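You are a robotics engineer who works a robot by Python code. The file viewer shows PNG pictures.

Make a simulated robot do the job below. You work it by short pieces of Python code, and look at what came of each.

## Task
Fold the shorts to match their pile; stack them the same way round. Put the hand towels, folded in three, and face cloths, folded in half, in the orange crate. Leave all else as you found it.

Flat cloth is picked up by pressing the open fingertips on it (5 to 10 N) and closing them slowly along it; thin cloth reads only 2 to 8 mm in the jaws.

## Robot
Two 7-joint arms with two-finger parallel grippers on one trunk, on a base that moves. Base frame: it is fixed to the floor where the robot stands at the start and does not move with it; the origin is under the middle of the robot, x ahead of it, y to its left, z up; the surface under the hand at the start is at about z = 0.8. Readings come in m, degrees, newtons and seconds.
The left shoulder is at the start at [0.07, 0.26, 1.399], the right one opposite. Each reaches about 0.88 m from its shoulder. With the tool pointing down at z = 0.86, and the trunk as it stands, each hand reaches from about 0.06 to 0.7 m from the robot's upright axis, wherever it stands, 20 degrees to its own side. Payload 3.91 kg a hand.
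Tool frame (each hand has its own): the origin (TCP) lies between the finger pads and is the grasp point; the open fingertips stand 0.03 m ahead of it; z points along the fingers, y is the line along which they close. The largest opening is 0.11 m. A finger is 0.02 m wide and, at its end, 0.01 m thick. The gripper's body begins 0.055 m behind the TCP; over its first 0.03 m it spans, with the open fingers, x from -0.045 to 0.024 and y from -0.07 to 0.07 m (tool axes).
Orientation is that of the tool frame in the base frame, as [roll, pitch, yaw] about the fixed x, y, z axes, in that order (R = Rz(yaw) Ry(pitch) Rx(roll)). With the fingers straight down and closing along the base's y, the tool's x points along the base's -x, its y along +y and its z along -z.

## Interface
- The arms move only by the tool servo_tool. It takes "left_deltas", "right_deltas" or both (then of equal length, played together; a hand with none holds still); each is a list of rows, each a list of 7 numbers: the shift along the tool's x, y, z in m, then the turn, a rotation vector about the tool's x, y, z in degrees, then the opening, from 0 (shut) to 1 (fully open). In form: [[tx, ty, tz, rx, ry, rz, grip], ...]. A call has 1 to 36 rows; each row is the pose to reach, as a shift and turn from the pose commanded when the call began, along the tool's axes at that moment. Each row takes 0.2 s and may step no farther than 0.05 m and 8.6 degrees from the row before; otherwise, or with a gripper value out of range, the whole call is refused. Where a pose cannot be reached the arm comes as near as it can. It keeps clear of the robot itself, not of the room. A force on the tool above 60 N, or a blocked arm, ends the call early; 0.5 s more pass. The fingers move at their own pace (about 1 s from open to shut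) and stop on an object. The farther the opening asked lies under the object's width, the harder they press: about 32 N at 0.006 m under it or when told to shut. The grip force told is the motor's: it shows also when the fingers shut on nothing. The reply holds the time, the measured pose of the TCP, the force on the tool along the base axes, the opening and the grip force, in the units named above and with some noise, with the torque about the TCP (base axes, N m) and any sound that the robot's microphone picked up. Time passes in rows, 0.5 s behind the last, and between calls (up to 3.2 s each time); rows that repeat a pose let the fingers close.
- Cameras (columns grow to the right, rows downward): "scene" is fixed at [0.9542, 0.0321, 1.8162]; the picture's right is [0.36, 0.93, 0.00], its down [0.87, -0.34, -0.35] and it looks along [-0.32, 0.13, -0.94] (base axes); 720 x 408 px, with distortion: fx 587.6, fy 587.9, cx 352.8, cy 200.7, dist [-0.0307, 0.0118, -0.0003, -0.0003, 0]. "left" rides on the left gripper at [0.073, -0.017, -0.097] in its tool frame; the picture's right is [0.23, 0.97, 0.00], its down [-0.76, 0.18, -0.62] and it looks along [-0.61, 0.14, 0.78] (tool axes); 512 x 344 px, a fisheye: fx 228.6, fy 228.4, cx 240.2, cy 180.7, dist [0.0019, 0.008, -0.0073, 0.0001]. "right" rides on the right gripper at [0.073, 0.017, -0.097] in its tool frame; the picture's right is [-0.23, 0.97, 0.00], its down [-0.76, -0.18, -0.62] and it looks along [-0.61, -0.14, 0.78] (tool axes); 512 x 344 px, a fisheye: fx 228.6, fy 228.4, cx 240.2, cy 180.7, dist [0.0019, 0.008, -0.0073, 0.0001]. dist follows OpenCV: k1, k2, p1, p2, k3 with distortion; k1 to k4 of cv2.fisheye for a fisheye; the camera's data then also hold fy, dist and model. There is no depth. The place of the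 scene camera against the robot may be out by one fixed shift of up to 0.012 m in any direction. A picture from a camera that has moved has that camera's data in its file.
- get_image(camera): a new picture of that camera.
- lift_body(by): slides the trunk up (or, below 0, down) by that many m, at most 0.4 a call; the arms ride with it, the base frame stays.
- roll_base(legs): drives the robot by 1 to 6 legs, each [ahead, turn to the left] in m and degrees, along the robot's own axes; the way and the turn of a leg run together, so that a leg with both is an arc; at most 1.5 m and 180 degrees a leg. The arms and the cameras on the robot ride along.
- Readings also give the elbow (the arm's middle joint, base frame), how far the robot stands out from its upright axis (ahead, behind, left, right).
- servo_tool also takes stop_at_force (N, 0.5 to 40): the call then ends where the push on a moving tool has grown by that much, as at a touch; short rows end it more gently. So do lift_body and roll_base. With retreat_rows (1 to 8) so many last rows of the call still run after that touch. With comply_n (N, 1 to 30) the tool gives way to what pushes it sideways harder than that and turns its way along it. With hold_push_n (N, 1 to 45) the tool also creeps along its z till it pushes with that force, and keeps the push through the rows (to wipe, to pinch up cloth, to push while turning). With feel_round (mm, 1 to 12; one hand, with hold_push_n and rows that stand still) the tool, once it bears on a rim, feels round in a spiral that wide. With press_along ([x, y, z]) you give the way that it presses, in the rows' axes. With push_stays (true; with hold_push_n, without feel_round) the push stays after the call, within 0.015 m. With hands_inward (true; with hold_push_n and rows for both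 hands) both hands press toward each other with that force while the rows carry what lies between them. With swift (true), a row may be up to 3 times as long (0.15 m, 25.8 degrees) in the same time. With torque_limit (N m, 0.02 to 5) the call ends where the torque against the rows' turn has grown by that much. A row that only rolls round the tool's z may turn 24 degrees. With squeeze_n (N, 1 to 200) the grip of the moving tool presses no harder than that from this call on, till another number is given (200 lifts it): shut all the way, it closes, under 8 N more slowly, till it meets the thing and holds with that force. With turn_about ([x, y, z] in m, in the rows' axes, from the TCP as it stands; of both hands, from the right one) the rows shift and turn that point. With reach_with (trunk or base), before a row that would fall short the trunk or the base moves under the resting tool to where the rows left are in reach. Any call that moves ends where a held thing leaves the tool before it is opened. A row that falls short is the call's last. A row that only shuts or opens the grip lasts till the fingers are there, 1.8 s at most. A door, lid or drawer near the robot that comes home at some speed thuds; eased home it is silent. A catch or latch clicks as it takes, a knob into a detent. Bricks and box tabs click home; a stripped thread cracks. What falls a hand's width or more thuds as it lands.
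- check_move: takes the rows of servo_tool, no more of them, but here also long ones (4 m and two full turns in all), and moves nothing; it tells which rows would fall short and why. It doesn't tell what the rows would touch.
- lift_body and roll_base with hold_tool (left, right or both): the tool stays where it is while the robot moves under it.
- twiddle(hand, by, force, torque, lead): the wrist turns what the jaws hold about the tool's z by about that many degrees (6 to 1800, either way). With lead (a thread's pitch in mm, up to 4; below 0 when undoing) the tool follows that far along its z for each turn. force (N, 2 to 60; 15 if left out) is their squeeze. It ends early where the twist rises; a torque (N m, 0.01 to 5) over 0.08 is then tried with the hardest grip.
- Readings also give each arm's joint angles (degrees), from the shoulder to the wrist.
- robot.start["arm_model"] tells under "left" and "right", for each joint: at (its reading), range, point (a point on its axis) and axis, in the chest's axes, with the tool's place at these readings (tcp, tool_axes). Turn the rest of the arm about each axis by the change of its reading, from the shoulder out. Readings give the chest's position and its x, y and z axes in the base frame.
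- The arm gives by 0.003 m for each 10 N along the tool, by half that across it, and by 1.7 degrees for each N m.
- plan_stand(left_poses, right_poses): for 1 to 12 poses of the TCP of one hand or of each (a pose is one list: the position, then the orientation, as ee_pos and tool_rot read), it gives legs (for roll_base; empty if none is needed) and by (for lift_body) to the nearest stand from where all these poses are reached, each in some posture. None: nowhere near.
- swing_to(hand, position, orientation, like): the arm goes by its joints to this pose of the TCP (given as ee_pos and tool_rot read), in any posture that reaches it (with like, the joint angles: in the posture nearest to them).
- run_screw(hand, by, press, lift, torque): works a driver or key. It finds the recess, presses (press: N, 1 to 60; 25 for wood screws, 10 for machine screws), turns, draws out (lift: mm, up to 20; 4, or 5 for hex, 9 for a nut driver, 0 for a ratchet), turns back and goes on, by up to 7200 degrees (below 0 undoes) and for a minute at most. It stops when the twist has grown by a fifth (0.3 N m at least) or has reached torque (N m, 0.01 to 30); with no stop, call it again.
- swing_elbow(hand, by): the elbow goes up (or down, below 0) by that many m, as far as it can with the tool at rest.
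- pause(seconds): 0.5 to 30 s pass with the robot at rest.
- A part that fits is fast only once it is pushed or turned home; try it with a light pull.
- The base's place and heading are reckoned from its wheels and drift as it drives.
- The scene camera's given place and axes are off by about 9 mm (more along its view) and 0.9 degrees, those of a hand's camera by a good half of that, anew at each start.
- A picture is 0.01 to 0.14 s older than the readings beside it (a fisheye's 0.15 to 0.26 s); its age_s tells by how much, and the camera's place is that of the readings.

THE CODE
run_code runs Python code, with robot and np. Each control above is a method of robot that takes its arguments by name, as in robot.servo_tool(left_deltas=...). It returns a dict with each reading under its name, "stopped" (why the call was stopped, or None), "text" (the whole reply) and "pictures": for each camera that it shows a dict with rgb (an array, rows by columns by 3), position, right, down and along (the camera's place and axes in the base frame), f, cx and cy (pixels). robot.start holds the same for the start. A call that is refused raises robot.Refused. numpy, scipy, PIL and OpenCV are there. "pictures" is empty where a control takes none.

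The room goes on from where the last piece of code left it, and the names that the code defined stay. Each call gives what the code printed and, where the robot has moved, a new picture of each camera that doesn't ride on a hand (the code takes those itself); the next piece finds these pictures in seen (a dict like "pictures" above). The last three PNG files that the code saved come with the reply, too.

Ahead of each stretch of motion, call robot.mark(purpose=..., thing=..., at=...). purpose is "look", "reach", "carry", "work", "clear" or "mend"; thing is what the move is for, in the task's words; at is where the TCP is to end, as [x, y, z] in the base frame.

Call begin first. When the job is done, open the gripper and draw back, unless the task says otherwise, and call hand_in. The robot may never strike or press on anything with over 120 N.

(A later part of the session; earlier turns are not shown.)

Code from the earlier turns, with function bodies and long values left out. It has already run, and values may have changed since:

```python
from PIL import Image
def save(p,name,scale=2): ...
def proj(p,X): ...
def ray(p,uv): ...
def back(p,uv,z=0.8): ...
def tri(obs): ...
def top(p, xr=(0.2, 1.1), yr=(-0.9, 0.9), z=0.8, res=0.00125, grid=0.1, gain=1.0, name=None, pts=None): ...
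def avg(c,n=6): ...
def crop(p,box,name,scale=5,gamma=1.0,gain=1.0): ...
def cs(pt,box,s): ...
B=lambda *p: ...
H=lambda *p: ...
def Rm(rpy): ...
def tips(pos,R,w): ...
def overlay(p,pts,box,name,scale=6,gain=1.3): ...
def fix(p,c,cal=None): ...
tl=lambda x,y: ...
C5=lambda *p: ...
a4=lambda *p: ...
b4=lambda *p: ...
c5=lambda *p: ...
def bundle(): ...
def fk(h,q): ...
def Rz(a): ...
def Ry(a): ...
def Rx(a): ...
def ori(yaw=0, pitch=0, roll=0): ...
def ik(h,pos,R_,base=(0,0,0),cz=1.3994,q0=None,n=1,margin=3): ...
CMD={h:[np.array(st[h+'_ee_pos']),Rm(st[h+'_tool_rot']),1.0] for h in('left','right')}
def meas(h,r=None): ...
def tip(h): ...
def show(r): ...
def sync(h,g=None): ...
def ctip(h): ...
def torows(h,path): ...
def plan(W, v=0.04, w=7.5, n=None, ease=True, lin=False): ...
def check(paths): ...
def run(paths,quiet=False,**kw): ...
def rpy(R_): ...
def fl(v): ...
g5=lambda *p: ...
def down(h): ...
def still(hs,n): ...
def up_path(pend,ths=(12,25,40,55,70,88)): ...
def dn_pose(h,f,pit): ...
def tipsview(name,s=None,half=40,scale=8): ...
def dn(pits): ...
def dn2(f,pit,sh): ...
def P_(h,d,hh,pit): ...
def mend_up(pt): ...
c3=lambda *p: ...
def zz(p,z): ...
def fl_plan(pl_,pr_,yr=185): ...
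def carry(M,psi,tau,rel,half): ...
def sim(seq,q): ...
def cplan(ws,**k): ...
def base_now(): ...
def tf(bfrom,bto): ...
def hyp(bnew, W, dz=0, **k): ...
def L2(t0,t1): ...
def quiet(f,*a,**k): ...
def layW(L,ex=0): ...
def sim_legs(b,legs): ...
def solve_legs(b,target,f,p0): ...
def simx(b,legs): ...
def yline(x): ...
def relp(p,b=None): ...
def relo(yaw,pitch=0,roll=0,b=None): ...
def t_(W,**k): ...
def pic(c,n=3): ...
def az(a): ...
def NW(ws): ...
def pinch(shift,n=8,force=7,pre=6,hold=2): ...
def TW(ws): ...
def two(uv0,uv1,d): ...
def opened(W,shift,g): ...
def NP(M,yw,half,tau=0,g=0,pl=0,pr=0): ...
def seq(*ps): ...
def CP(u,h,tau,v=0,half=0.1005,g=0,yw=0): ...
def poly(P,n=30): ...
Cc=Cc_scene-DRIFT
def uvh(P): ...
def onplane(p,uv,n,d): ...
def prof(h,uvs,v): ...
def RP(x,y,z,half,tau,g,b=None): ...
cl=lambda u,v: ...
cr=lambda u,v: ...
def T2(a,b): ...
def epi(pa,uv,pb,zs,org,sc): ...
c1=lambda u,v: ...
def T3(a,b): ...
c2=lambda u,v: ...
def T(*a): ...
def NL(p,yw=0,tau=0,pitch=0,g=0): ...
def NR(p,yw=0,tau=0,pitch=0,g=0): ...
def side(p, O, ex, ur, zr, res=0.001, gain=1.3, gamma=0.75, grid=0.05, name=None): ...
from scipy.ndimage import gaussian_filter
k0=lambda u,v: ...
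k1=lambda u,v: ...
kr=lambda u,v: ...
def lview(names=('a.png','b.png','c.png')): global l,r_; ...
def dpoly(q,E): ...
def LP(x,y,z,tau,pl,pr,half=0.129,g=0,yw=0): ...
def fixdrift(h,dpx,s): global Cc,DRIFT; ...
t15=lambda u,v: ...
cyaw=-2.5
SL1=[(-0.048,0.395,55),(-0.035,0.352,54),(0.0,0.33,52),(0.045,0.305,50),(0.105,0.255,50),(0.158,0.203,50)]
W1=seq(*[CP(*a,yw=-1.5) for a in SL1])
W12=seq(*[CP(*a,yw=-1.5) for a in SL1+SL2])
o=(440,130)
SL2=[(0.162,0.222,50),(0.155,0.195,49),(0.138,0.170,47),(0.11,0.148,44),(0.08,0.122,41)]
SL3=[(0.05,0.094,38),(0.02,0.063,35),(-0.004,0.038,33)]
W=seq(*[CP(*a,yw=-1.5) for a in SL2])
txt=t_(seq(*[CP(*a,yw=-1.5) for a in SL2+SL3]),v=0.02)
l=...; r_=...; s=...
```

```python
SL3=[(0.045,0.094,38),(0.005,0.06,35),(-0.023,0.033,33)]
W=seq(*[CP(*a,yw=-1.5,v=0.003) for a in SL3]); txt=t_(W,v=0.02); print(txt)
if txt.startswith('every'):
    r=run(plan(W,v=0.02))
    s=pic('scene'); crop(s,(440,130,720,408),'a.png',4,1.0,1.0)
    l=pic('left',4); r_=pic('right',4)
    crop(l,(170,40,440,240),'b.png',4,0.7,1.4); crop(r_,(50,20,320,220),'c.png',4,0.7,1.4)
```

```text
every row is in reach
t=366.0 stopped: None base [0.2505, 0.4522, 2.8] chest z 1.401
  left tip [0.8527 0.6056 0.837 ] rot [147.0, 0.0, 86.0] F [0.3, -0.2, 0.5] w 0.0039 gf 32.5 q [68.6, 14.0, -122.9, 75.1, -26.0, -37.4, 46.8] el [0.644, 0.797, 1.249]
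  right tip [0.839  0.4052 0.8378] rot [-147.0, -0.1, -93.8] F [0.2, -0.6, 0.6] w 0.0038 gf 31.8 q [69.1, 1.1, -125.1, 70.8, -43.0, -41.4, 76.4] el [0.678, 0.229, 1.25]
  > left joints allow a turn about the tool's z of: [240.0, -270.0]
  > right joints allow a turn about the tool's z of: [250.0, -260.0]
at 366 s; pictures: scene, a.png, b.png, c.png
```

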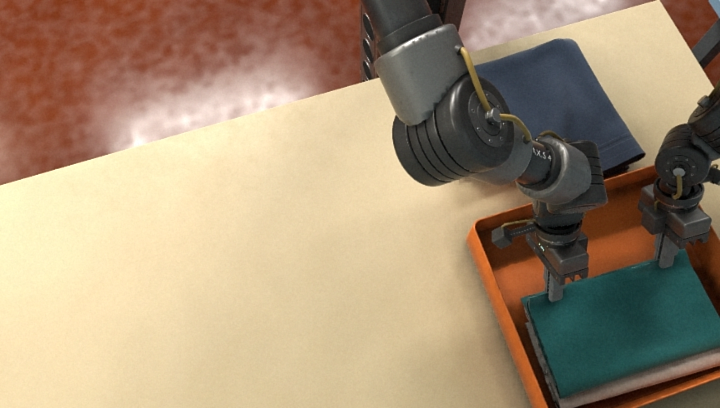

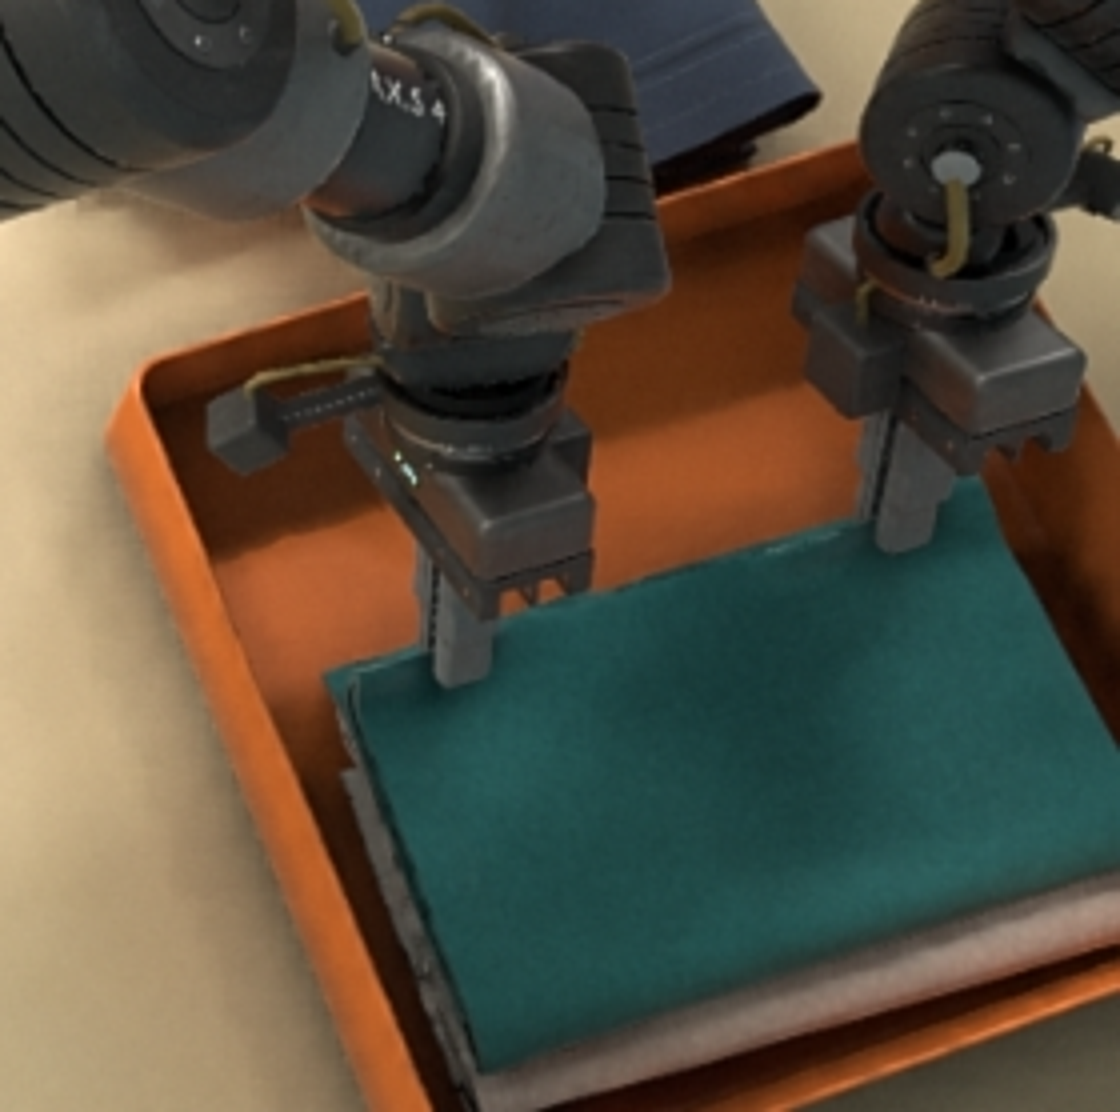

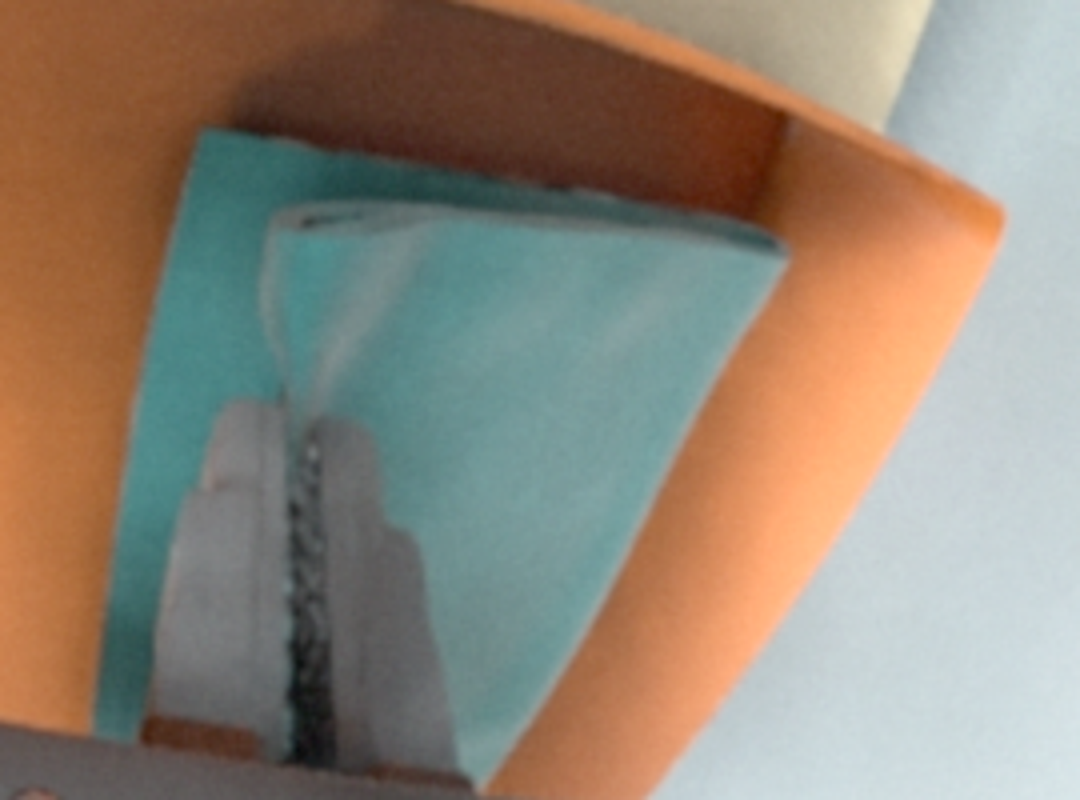

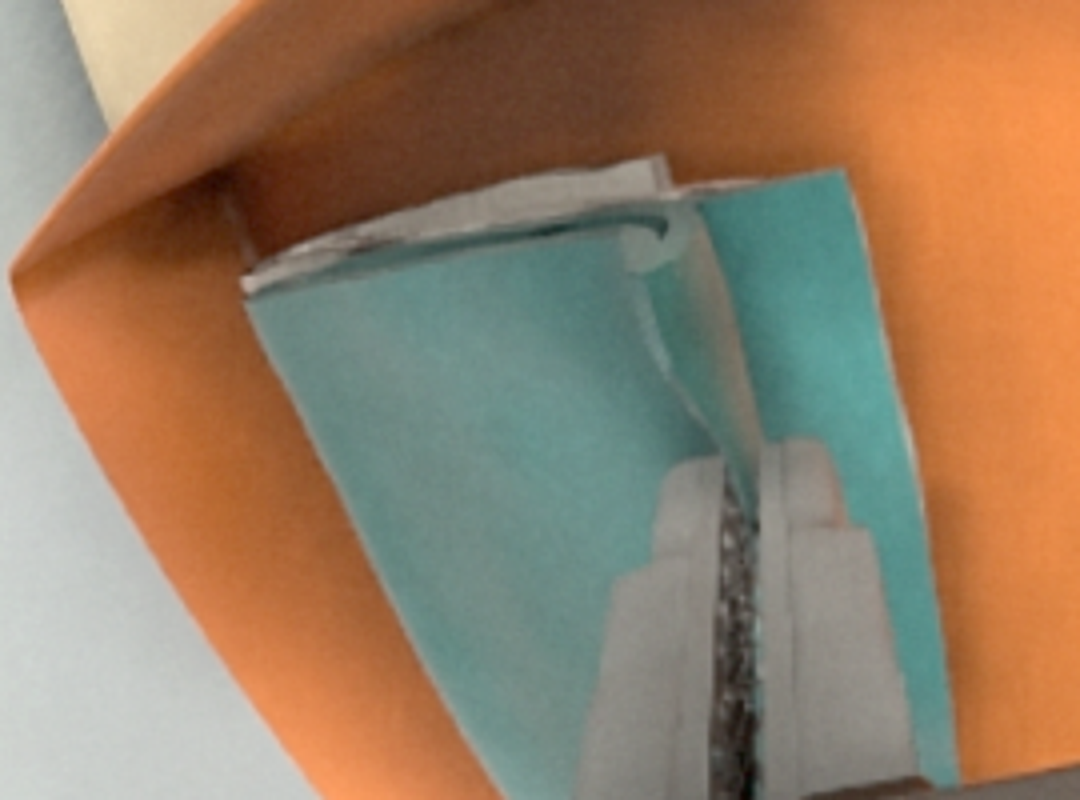

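```python
robot.mark(purpose='clear',thing='hand towel (teal)',at=fl(Cc+[-0.07,0,0.13]))
g=0.018/0.11
A=CP(-0.028,0.035,33,g=g,yw=-1.5,v=0.003)
pa=plan(seq(A),n=3,ease=False); pa={h:pa[h]+[pa[h][-1]] for h in pa}
r=run(pa,quiet=True)
W=seq(CP(-0.052,0.052,31,g=g,yw=-1.5),CP(-0.065,0.10,25,g=g,half=0.105))
txt=t_(W,v=0.025); print(txt)
r=run(plan(W,v=0.025))
s=pic('scene'); crop(s,(440,130,720,408),'a.png',4,1.0,1.0)
l=pic('left',4); r_=pic('right',4)
crop(l,(170,20,440,220),'b.png',4,0.7,1.4); crop(r_,(50,20,320,220),'c.png',4,0.7,1.4)
```

```text
every row is in reach
t=368.9 stopped: None base [0.2505, 0.4522, 2.8] chest z 1.4005
  left tip [0.808  0.6092 0.9041] rot [154.8, 0.2, 87.3] F [0.0, -0.4, 0.5] w 0.0179 gf 0.1 q [75.8, 18.4, -115.9, 91.5, -47.6, -37.0, 61.5] el [0.655, 0.824, 1.297]
  right tip [0.7992 0.3988 0.9042] rot [-154.7, 0.0, -92.5] F [-0.3, -0.5, 0.0] w 0.0178 gf 0.1 q [76.3, 6.2, -117.5, 87.8, -59.0, -37.8, 86.3] el [0.697, 0.198, 1.297]
  > left joints allow a turn about the tool's z of: [250.0, -300.0]
  > right joints allow a turn about the tool's z of: [290.0, -270.0]
at 369 s; pictures: scene, a.png, b.png, c.png
```

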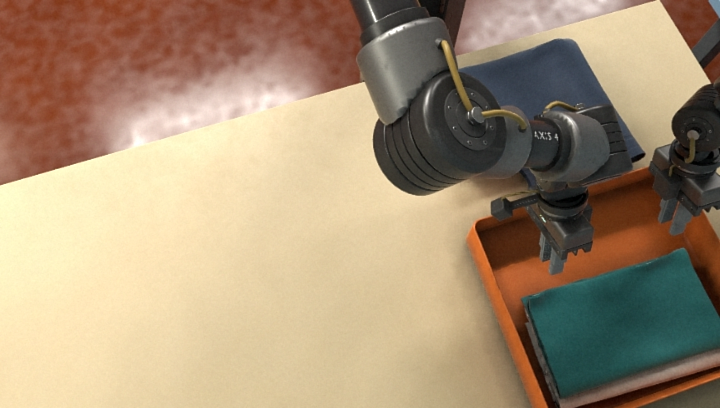

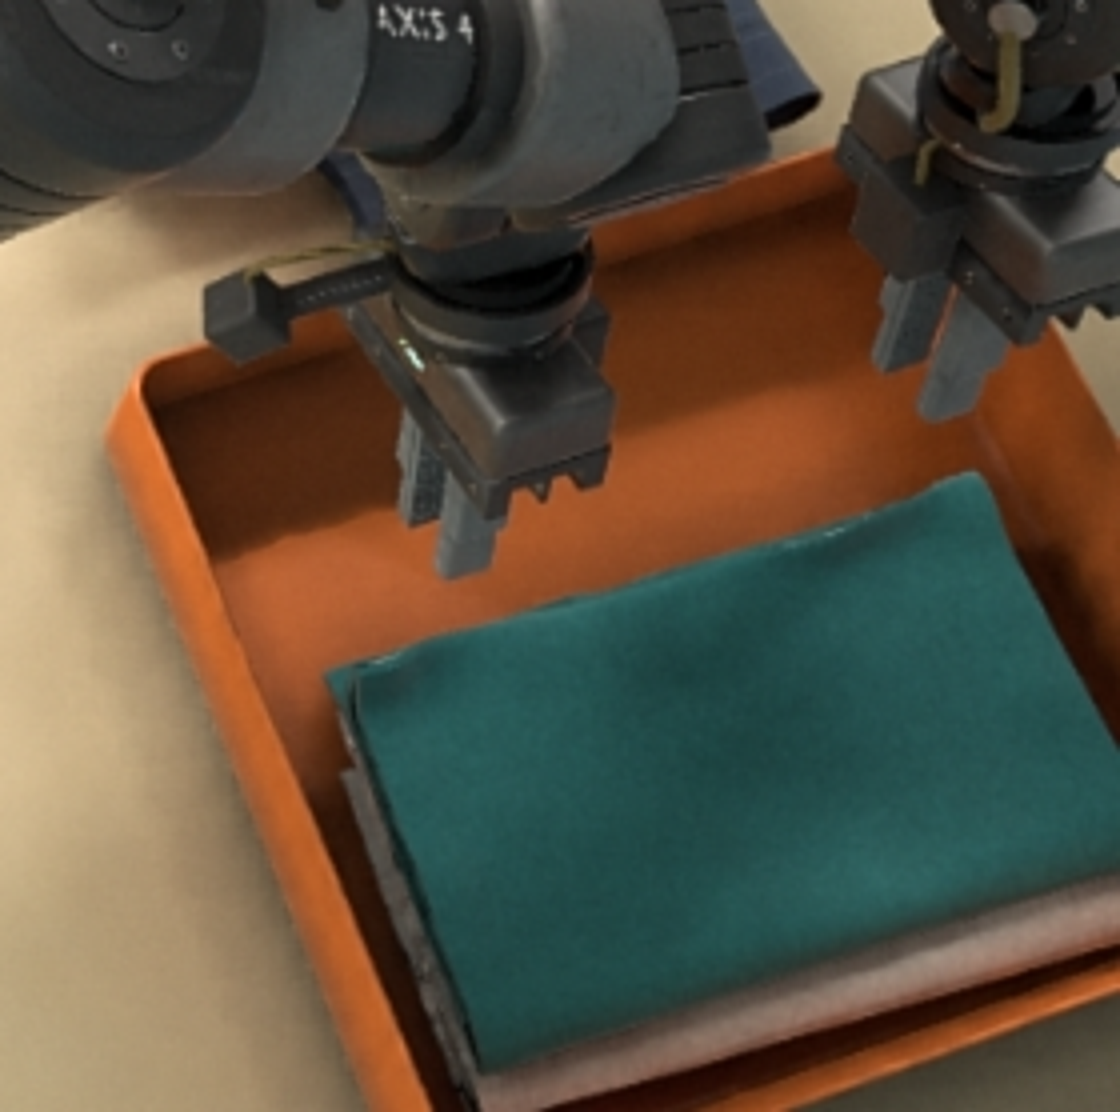

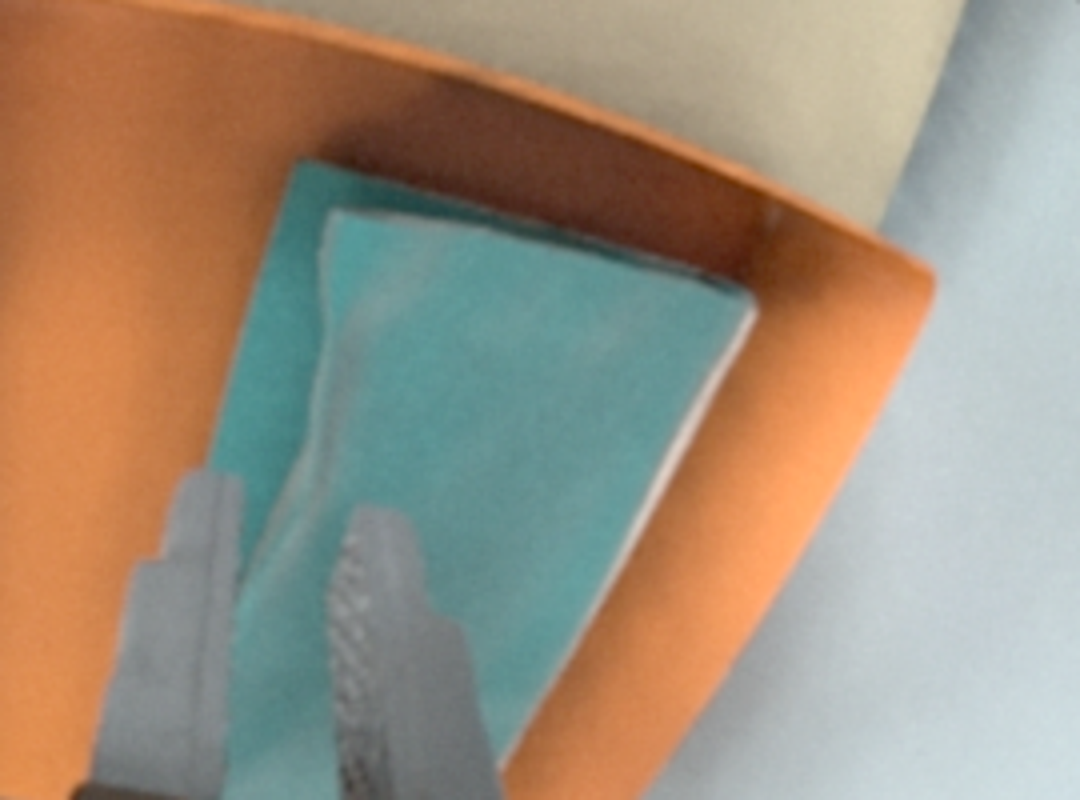

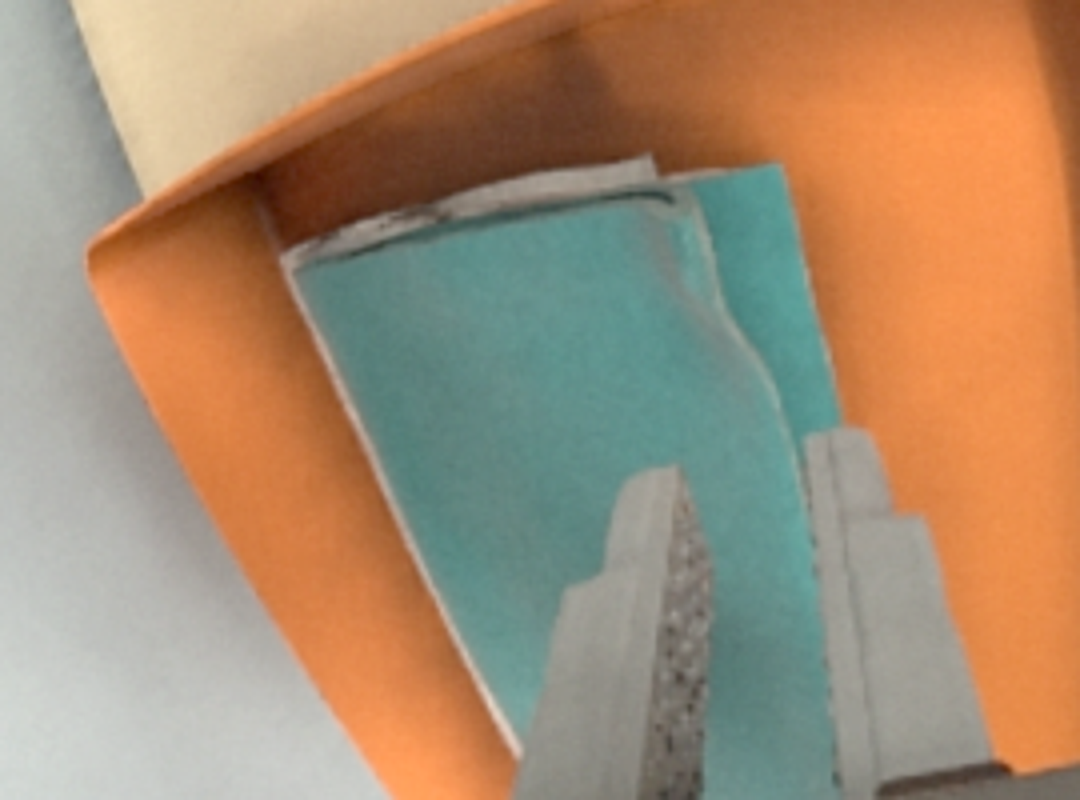

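```python
b=base_now(); g=0.04/0.11
W=seq(RP(0.50,-0.03,0.97,0.13,10,g),RP(0.45,-0.08,0.99,0.145,3,g))
txt=t_(W); print(txt)
legs=solve_legs(b,np.array([0.14,-0.62,-2]),lambda p:[[p[0],0],[0.08,-84],[p[1],0],[0.2,p[2]]],[-0.3,0.9,80])
if txt.startswith('every'):
    robot.mark(purpose='reach',thing='face cloth (gray)',at=[0.65,-0.7,0.84])
    r=run(plan(W),quiet=True)
    r=robot.roll_base(legs=legs); show(r); sync('left'); sync('right')
    l=pic('left',8); r_=pic('right',8); L0,R0_=l,r_
    save(l,'b.png',2); save(r_,'c.png',2)
    b=top(l,(0.25,0.95),(-1.0,-0.5),0.81,0.0009,0.05); c=top(r_,(0.25,0.95),(-1.0,-0.5),0.81,0.0009,0.05)
    Image.fromarray(np.hstack([c,b])).save('a.png')
```

```text
every row is in reach
[[-0.4421, 0.0], [0.08, -84.0], [0.8925, 0.0], [0.2, 79.2]] [(np.float64(-0.191), np.float64(0.431), np.float64(2.8)), (np.float64(-0.134), np.float64(0.384), np.float64(-81.2)), (np.float64(0.002), np.float64(-0.498), np.float64(-81.2)), (np.float64(0.14), np.float64(-0.62), np.float64(-2.0))]
t=385.1 stopped: None base [0.14, -0.6559, -2.3] chest z 1.4001
  left tip [ 0.5962 -0.6089  0.9903] rot [177.0, -0.1, 87.8] F [-0.3, -0.5, 0.0] w 0.0399 gf 0.2 q [86.3, 8.3, -109.5, 103.4, -71.6, -11.1, 94.5] el [0.601, -0.39, 1.365]
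  right tip [ 0.5852 -0.8988  0.9902] rot [-176.9, 0.1, -92.3] F [-0.3, -0.7, 0.9] w 0.0398 gf 0.1 q [88.5, 31.9, -114.0, 114.3, -67.0, -14.2, 80.4] el [0.531, -1.11, 1.379]
at 385 s; pictures: scene, b.png, c.png, a.png
```

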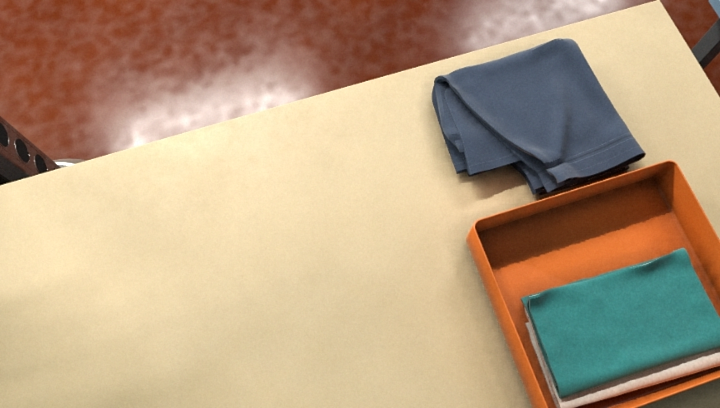

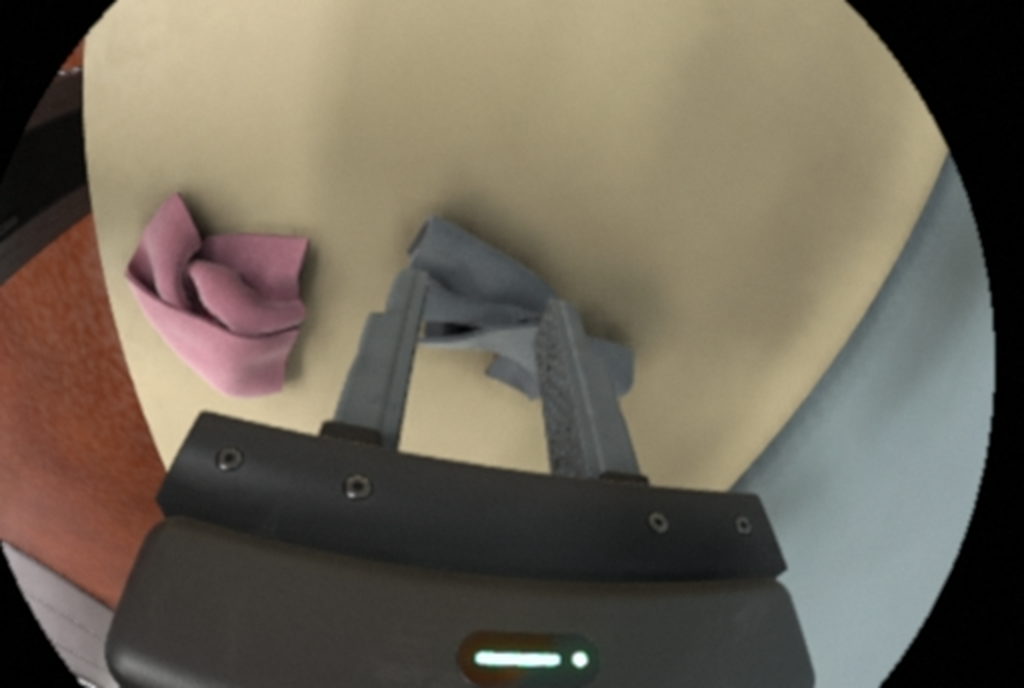

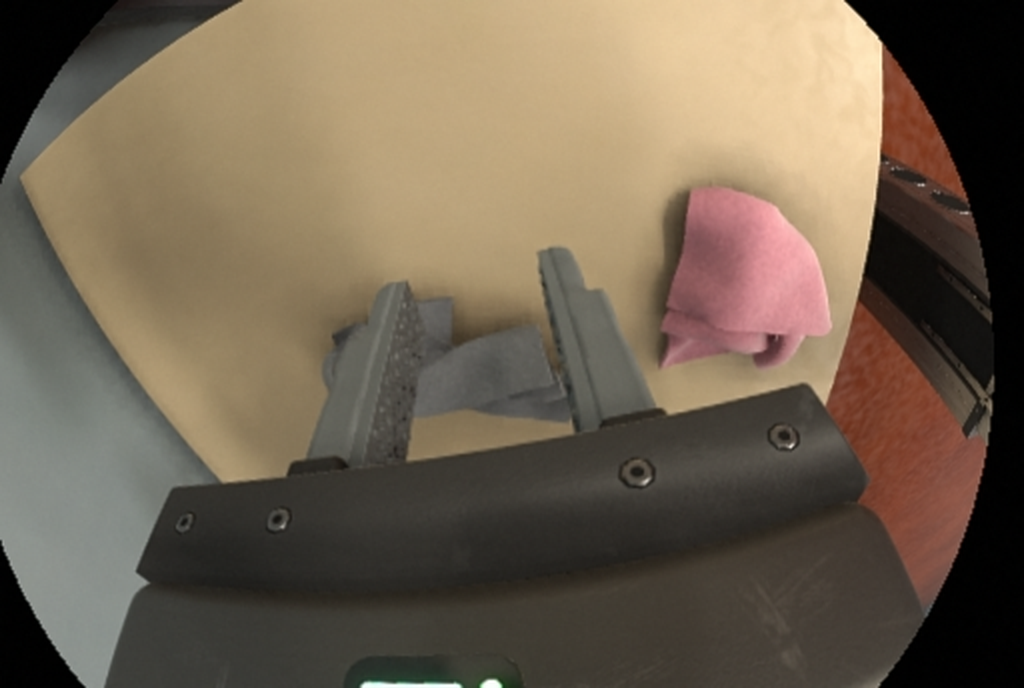

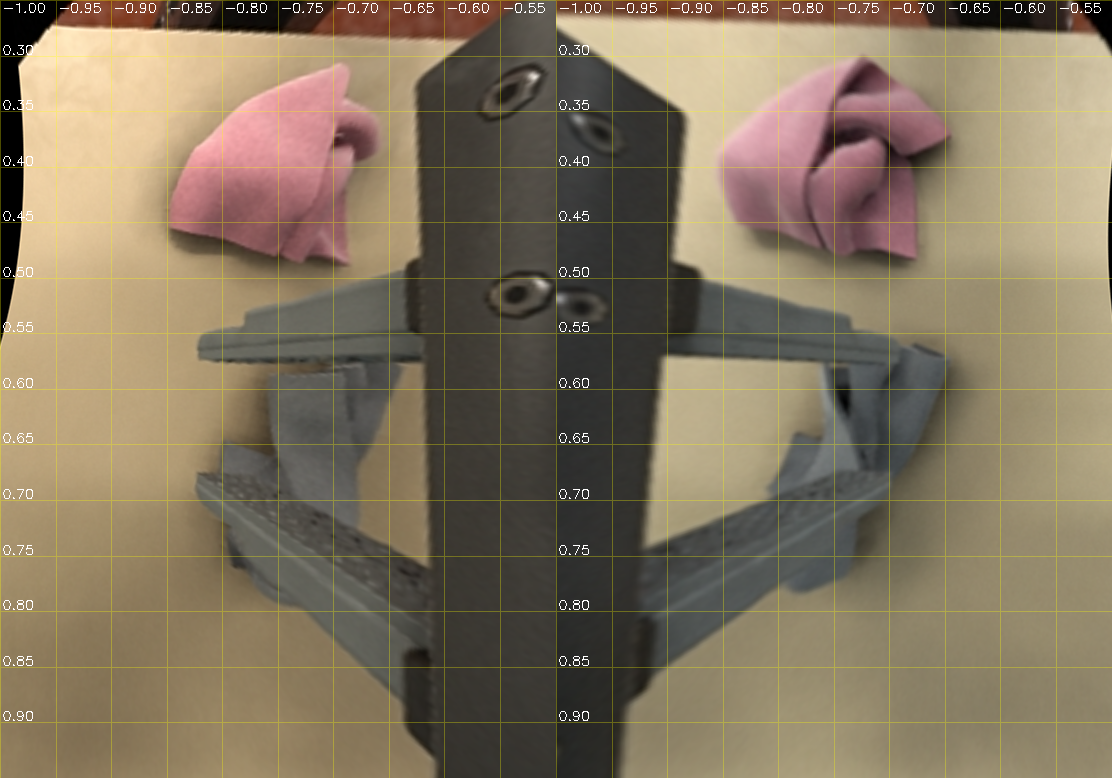

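```python
l=pic('left',16); r_=pic('right',16); L0,R0_=l,r_
def enh(p,box,name,scale,k=1.5,gain=1.1,gamma=0.85):
    im=p['rgb'][box[1]:box[3],box[0]:box[2]].astype(float); im=255*(np.clip(im,0,255)/255)**gamma*gain
    im=im+k*(im-gaussian_filter(im,(2,2,0))); Image.fromarray(np.clip(im,0,255).astype(np.uint8)).resize((im.shape[1]*scale,im.shape[0]*scale),Image.BICUBIC).save(name)
enh(l,(55,88,165,208),'a.png',9); enh(r_,(320,85,425,195),'b.png',9)
enh(l,(185,95,330,210),'c.png',7)
```

```text
at 385 s; pictures: a.png, b.png, c.png
```

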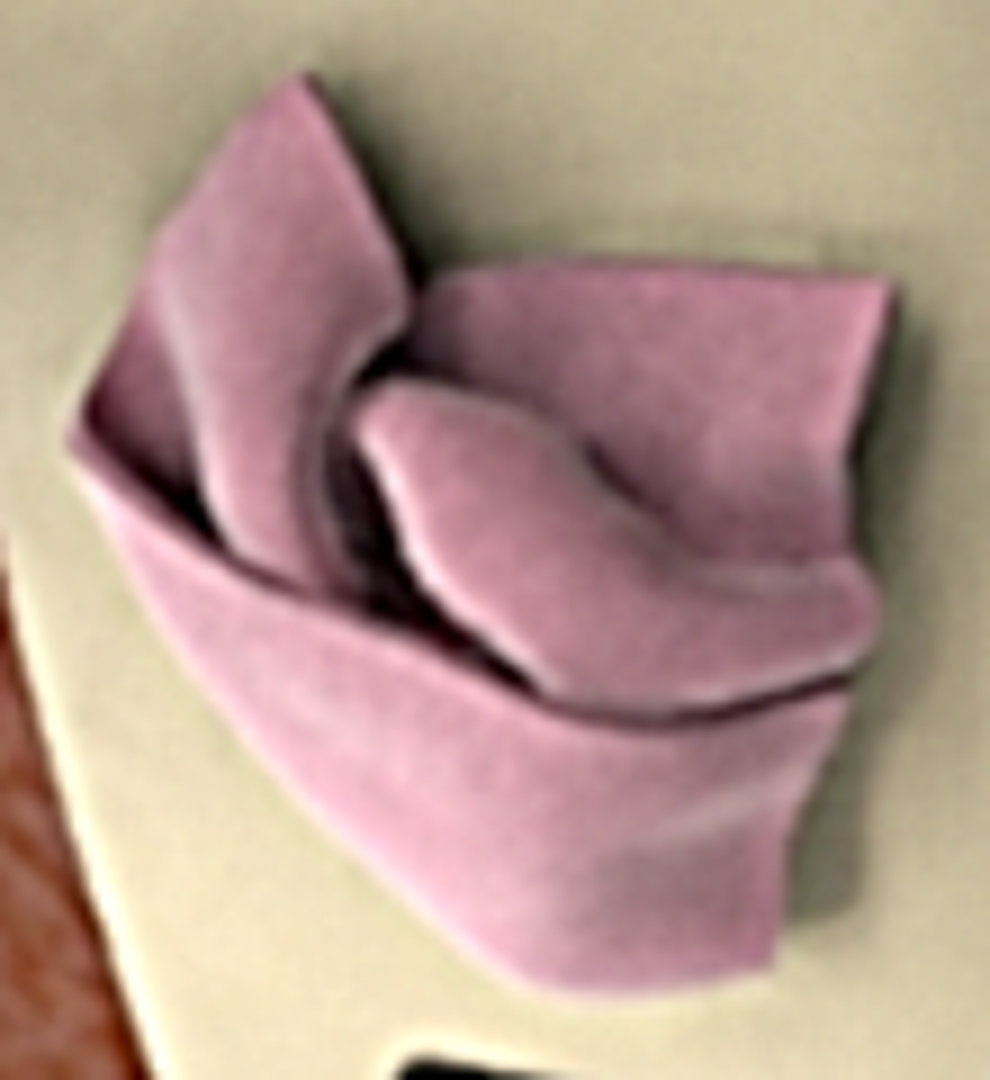

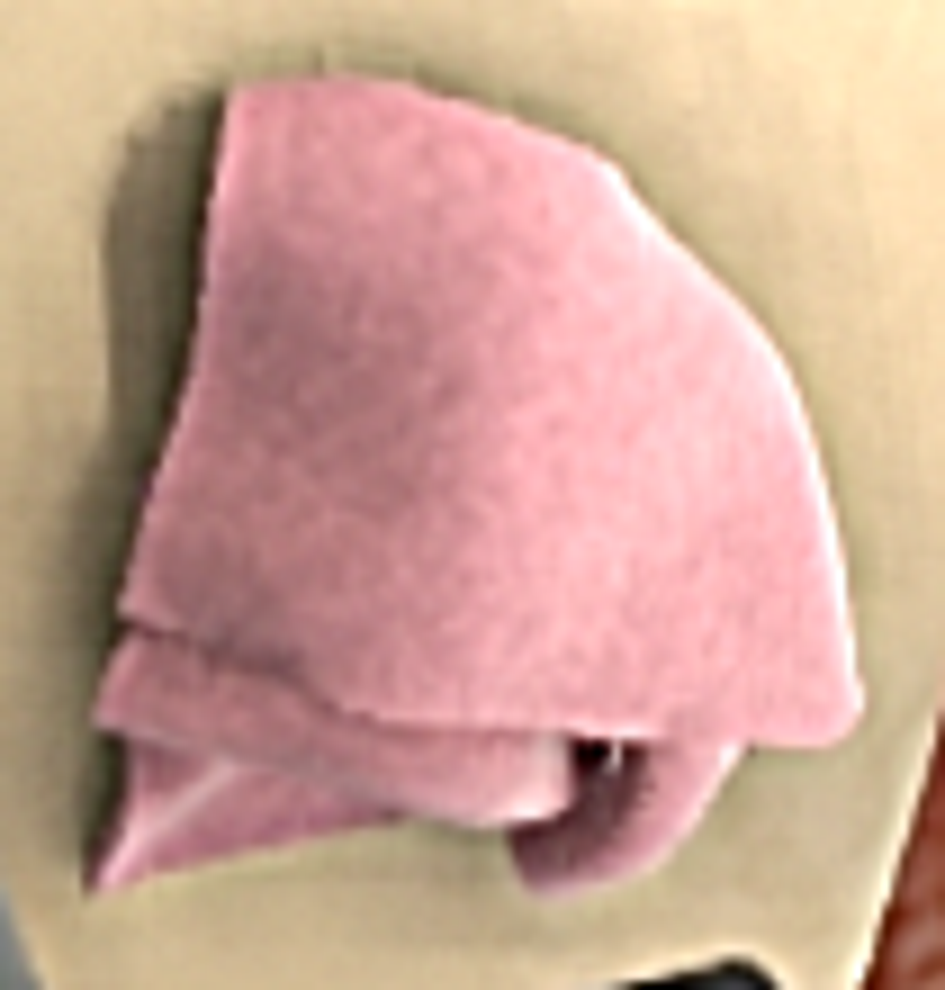

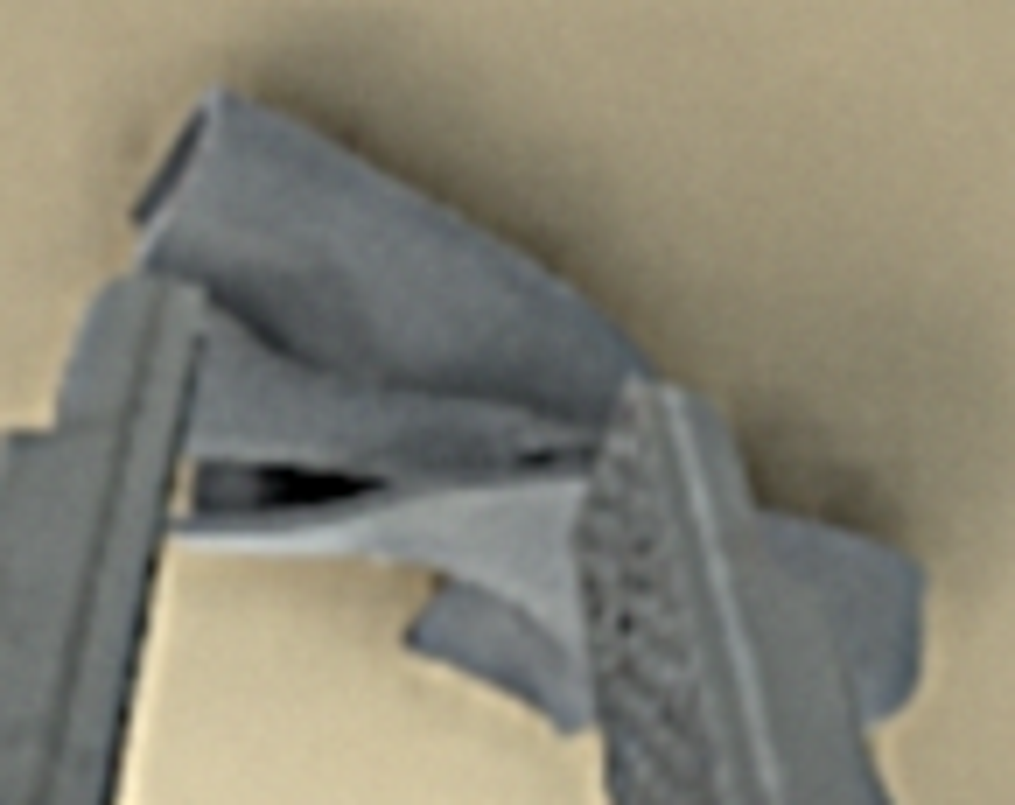

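```python
pl_=lambda u,v: cs((u,v),(55,88),9); pr_=lambda u,v: cs((u,v),(320,85),9)
print('P1',T((l,pl_(892,285)),(r_,pr_(88,893))))
print('wave',T((l,pl_(880,605)),(r_,pr_(95,718))))
print('P2',T((l,pl_(848,692)),(r_,pr_(120,607))))
print('fold',T((l,pl_(775,965)),(r_,pr_(230,90))))
print('e1',back(l,[pl_(850,460),pl_(850,550)],0.808),'e2',back(l,[pl_(700,270),pl_(500,265)],0.803))
```

```text
P1 (array([ 0.4838, -0.6795,  0.8035]), [[1.9, 0.0], [1.6, 0.0]])
wave (array([ 0.4848, -0.7353,  0.8181]), [[1.6, -0.0], [1.6, 0.0]])
P2 (array([ 0.478 , -0.7568,  0.816 ]), [[1.9, -0.0], [2.0, 0.0]])
fold (array([ 0.4499, -0.844 ,  0.8018]), [[0.7, -0.1], [1.0, 0.0]])
e1 [[ 0.47411573 -0.71250334  0.808     ]
 [ 0.47363974 -0.73133598  0.808     ]] e2 [[ 0.44495207 -0.68052049  0.803     ]
 [ 0.40520964 -0.68255469  0.803     ]]
at 385 s; pictures: none, as the robot has not moved
```

```python
gl=0.036/0.11
W={'left':[NL([0.49,-0.675,0.89],-8,0,0,gl),NL([0.469,-0.694,0.825],-10,0,0,gl)]}
txt=t_(W); print(txt)
if txt.startswith('every'):
    robot.mark(purpose='reach',thing='face cloth (pink)',at=[0.469,-0.694,0.834])
    r=run(plan(W,v=0.035)); l=pic('left',4); save(l,'a.png',2); enh(l,(150,70,330,235),'b.png',6)
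    top(l,(0.38,0.55),(-0.78,-0.62),0.806,0.0002,0.01,name='c.png')
```

```text
every row is in reach
t=387.3 stopped: None base [0.1399, -0.6559, -2.3] chest z 1.4008
  left tip [ 0.4696 -0.6936  0.8246] rot [179.8, -0.1, 80.0] F [0.0, -0.4, 0.3] w 0.0369 gf 0.1 q [65.3, -9.4, -122.2, 87.0, -61.1, -23.1, 89.8] el [0.548, -0.502, 1.232]
  right tip [ 0.5853 -0.8985  0.9902] rot [-176.9, 0.1, -92.3] F [-0.3, -0.3, 0.4] w 0.0398 gf 0.0 q [88.4, 31.9, -114.1, 114.3, -67.0, -14.3, 80.3] el [0.531, -1.11, 1.379]
  > left joints allow a turn about the tool's z of: [270.0, -90.0]
at 387 s; pictures: scene, a.png, b.png, c.png
```

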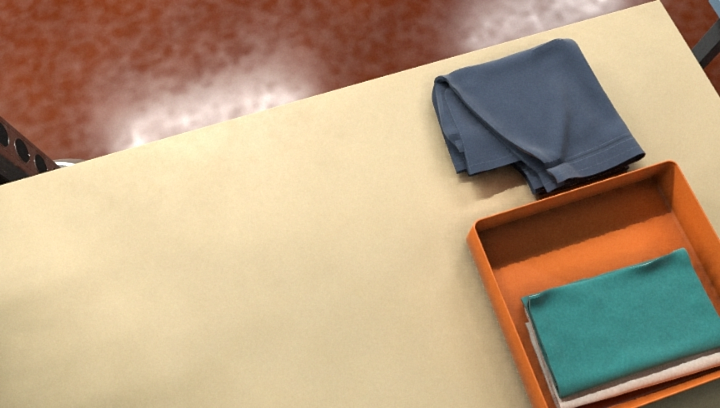

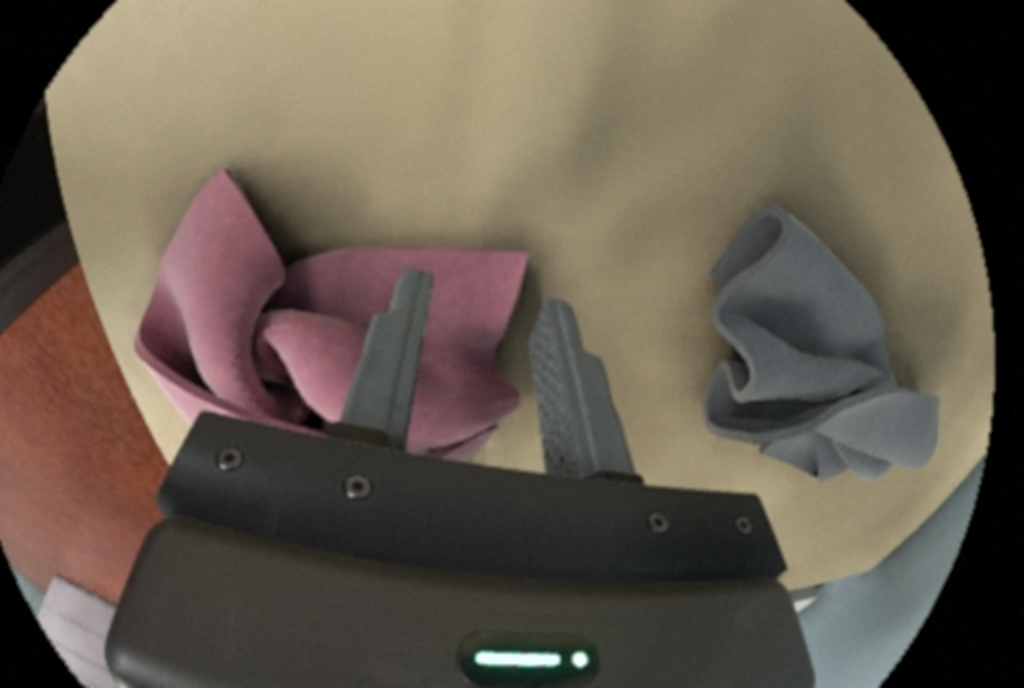

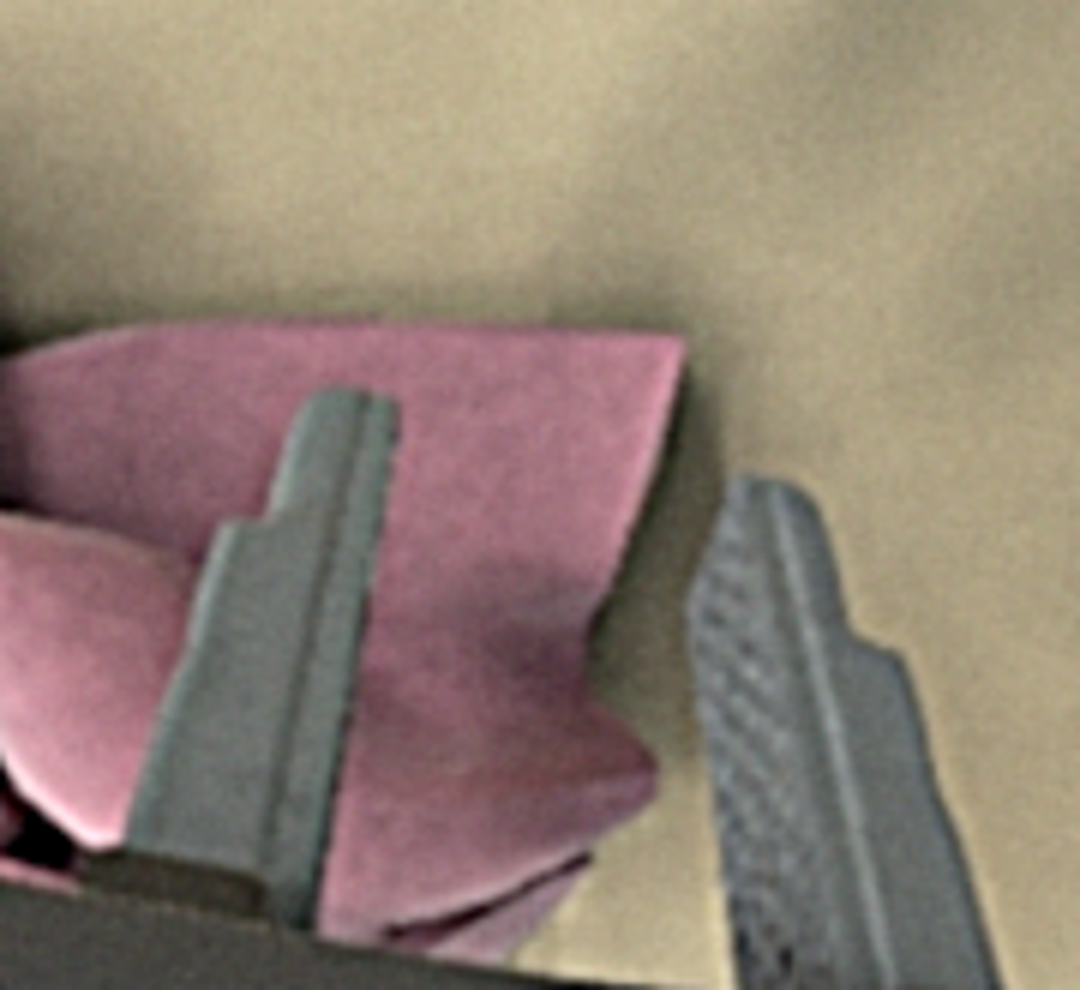

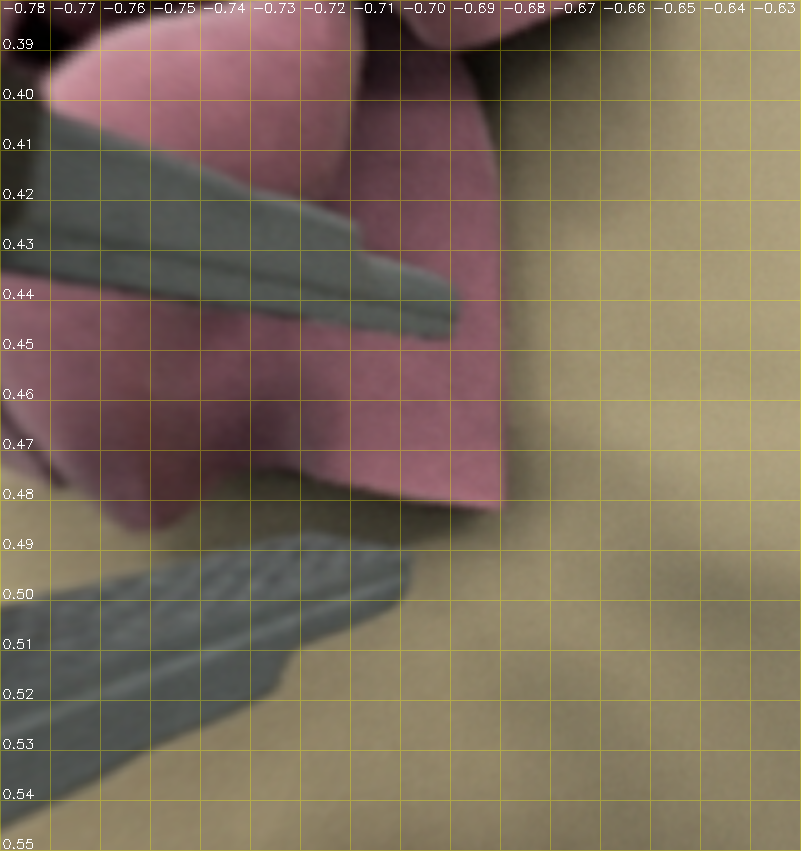

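```python
r=run(plan({'left':[NL([0.470,-0.694,0.8045],-10,0,0,gl)]},v=0.015,ease=False),quiet=True)
r=pinch({'left':0.003},n=4,force=6,pre=2,hold=2)
l=pic('left',2); save(l,'a.png',2)
```

```text
t=390.6 stopped: None base [0.1399, -0.6559, -2.3] chest z 1.4008
  left tip [ 0.4714 -0.6939  0.8037] rot [-180.0, 0.1, 79.9] F [-1.9, -0.4, 6.2] w 0.009 gf 25.2 q [62.4, -9.0, -122.0, 82.5, -59.4, -23.6, 85.0] el [0.539, -0.498, 1.215]
  right tip [ 0.5848 -0.8985  0.9903] rot [-176.9, 0.1, -92.3] F [-0.2, -0.3, 0.5] w 0.0398 gf 0.1 q [88.4, 31.9, -114.1, 114.3, -66.9, -14.3, 80.3] el [0.531, -1.11, 1.379]
  > left joints allow a turn about the tool's z of: [270.0, -110.0]
at 391 s; pictures: scene, a.png
```

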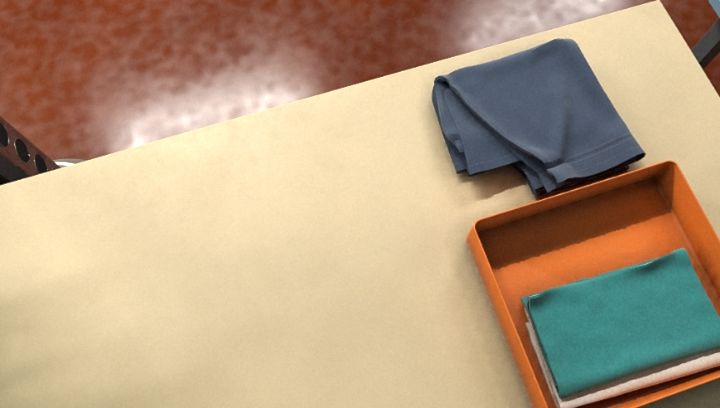

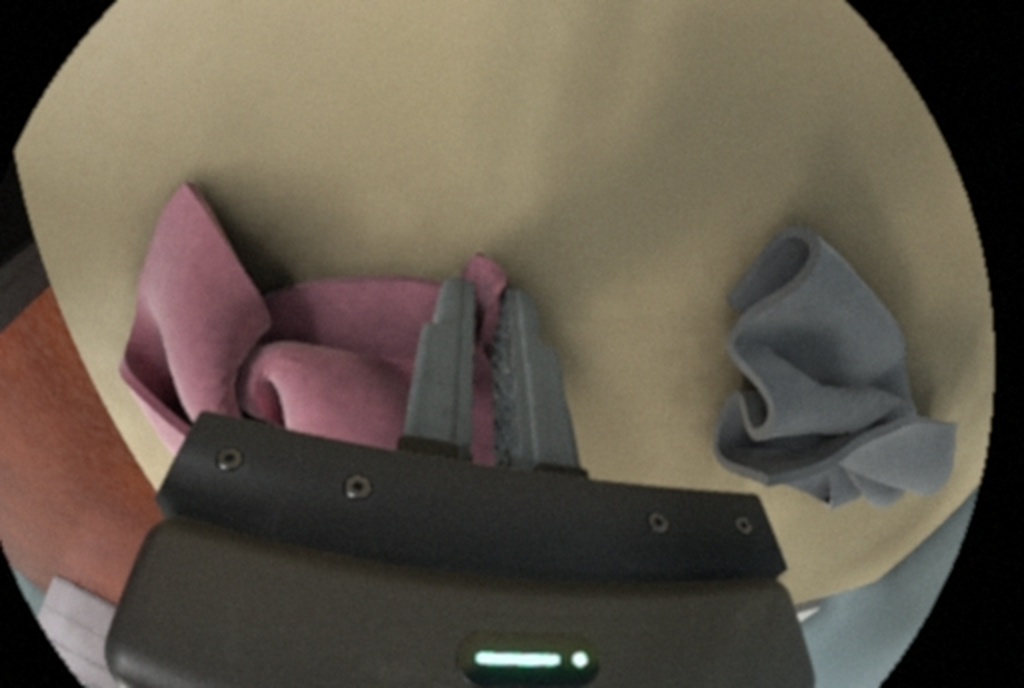

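```python
CMD['left'][2]=0; gr=0.045/0.11
for (x,ta,pi) in[(0.66,25,-35),(0.68,35,-35),(0.70,45,-30),(0.66,20,-20)]:
    W={'left':[NL([0.472,-0.69,0.85],-10,0,0),NL([0.50,-0.62,1.0],-6,ta*0.3,pi*0.4),NL([x-0.07,-0.54,1.14],-2,ta*0.75,pi*0.8),NL([x,-0.50,1.235],-2,ta,pi)],
       'right':[NR([0.59,-0.895,0.99],-2,4,5,gr),NR([0.61,-0.86,0.99],-2,6,25,gr),NR([x-0.03,-0.78,0.985],-2,10,50,gr),NR([x-0.01,-0.72,0.98],-2,12,65,gr)]}
    print(x,ta,pi,t_(W))
```

```text
0.66 25 -35 every row is in reach
0.68 35 -35 every row is in reach
0.7 45 -30 every row is in reach
0.66 20 -20 every row is in reach
at 391 s; pictures: scene
```

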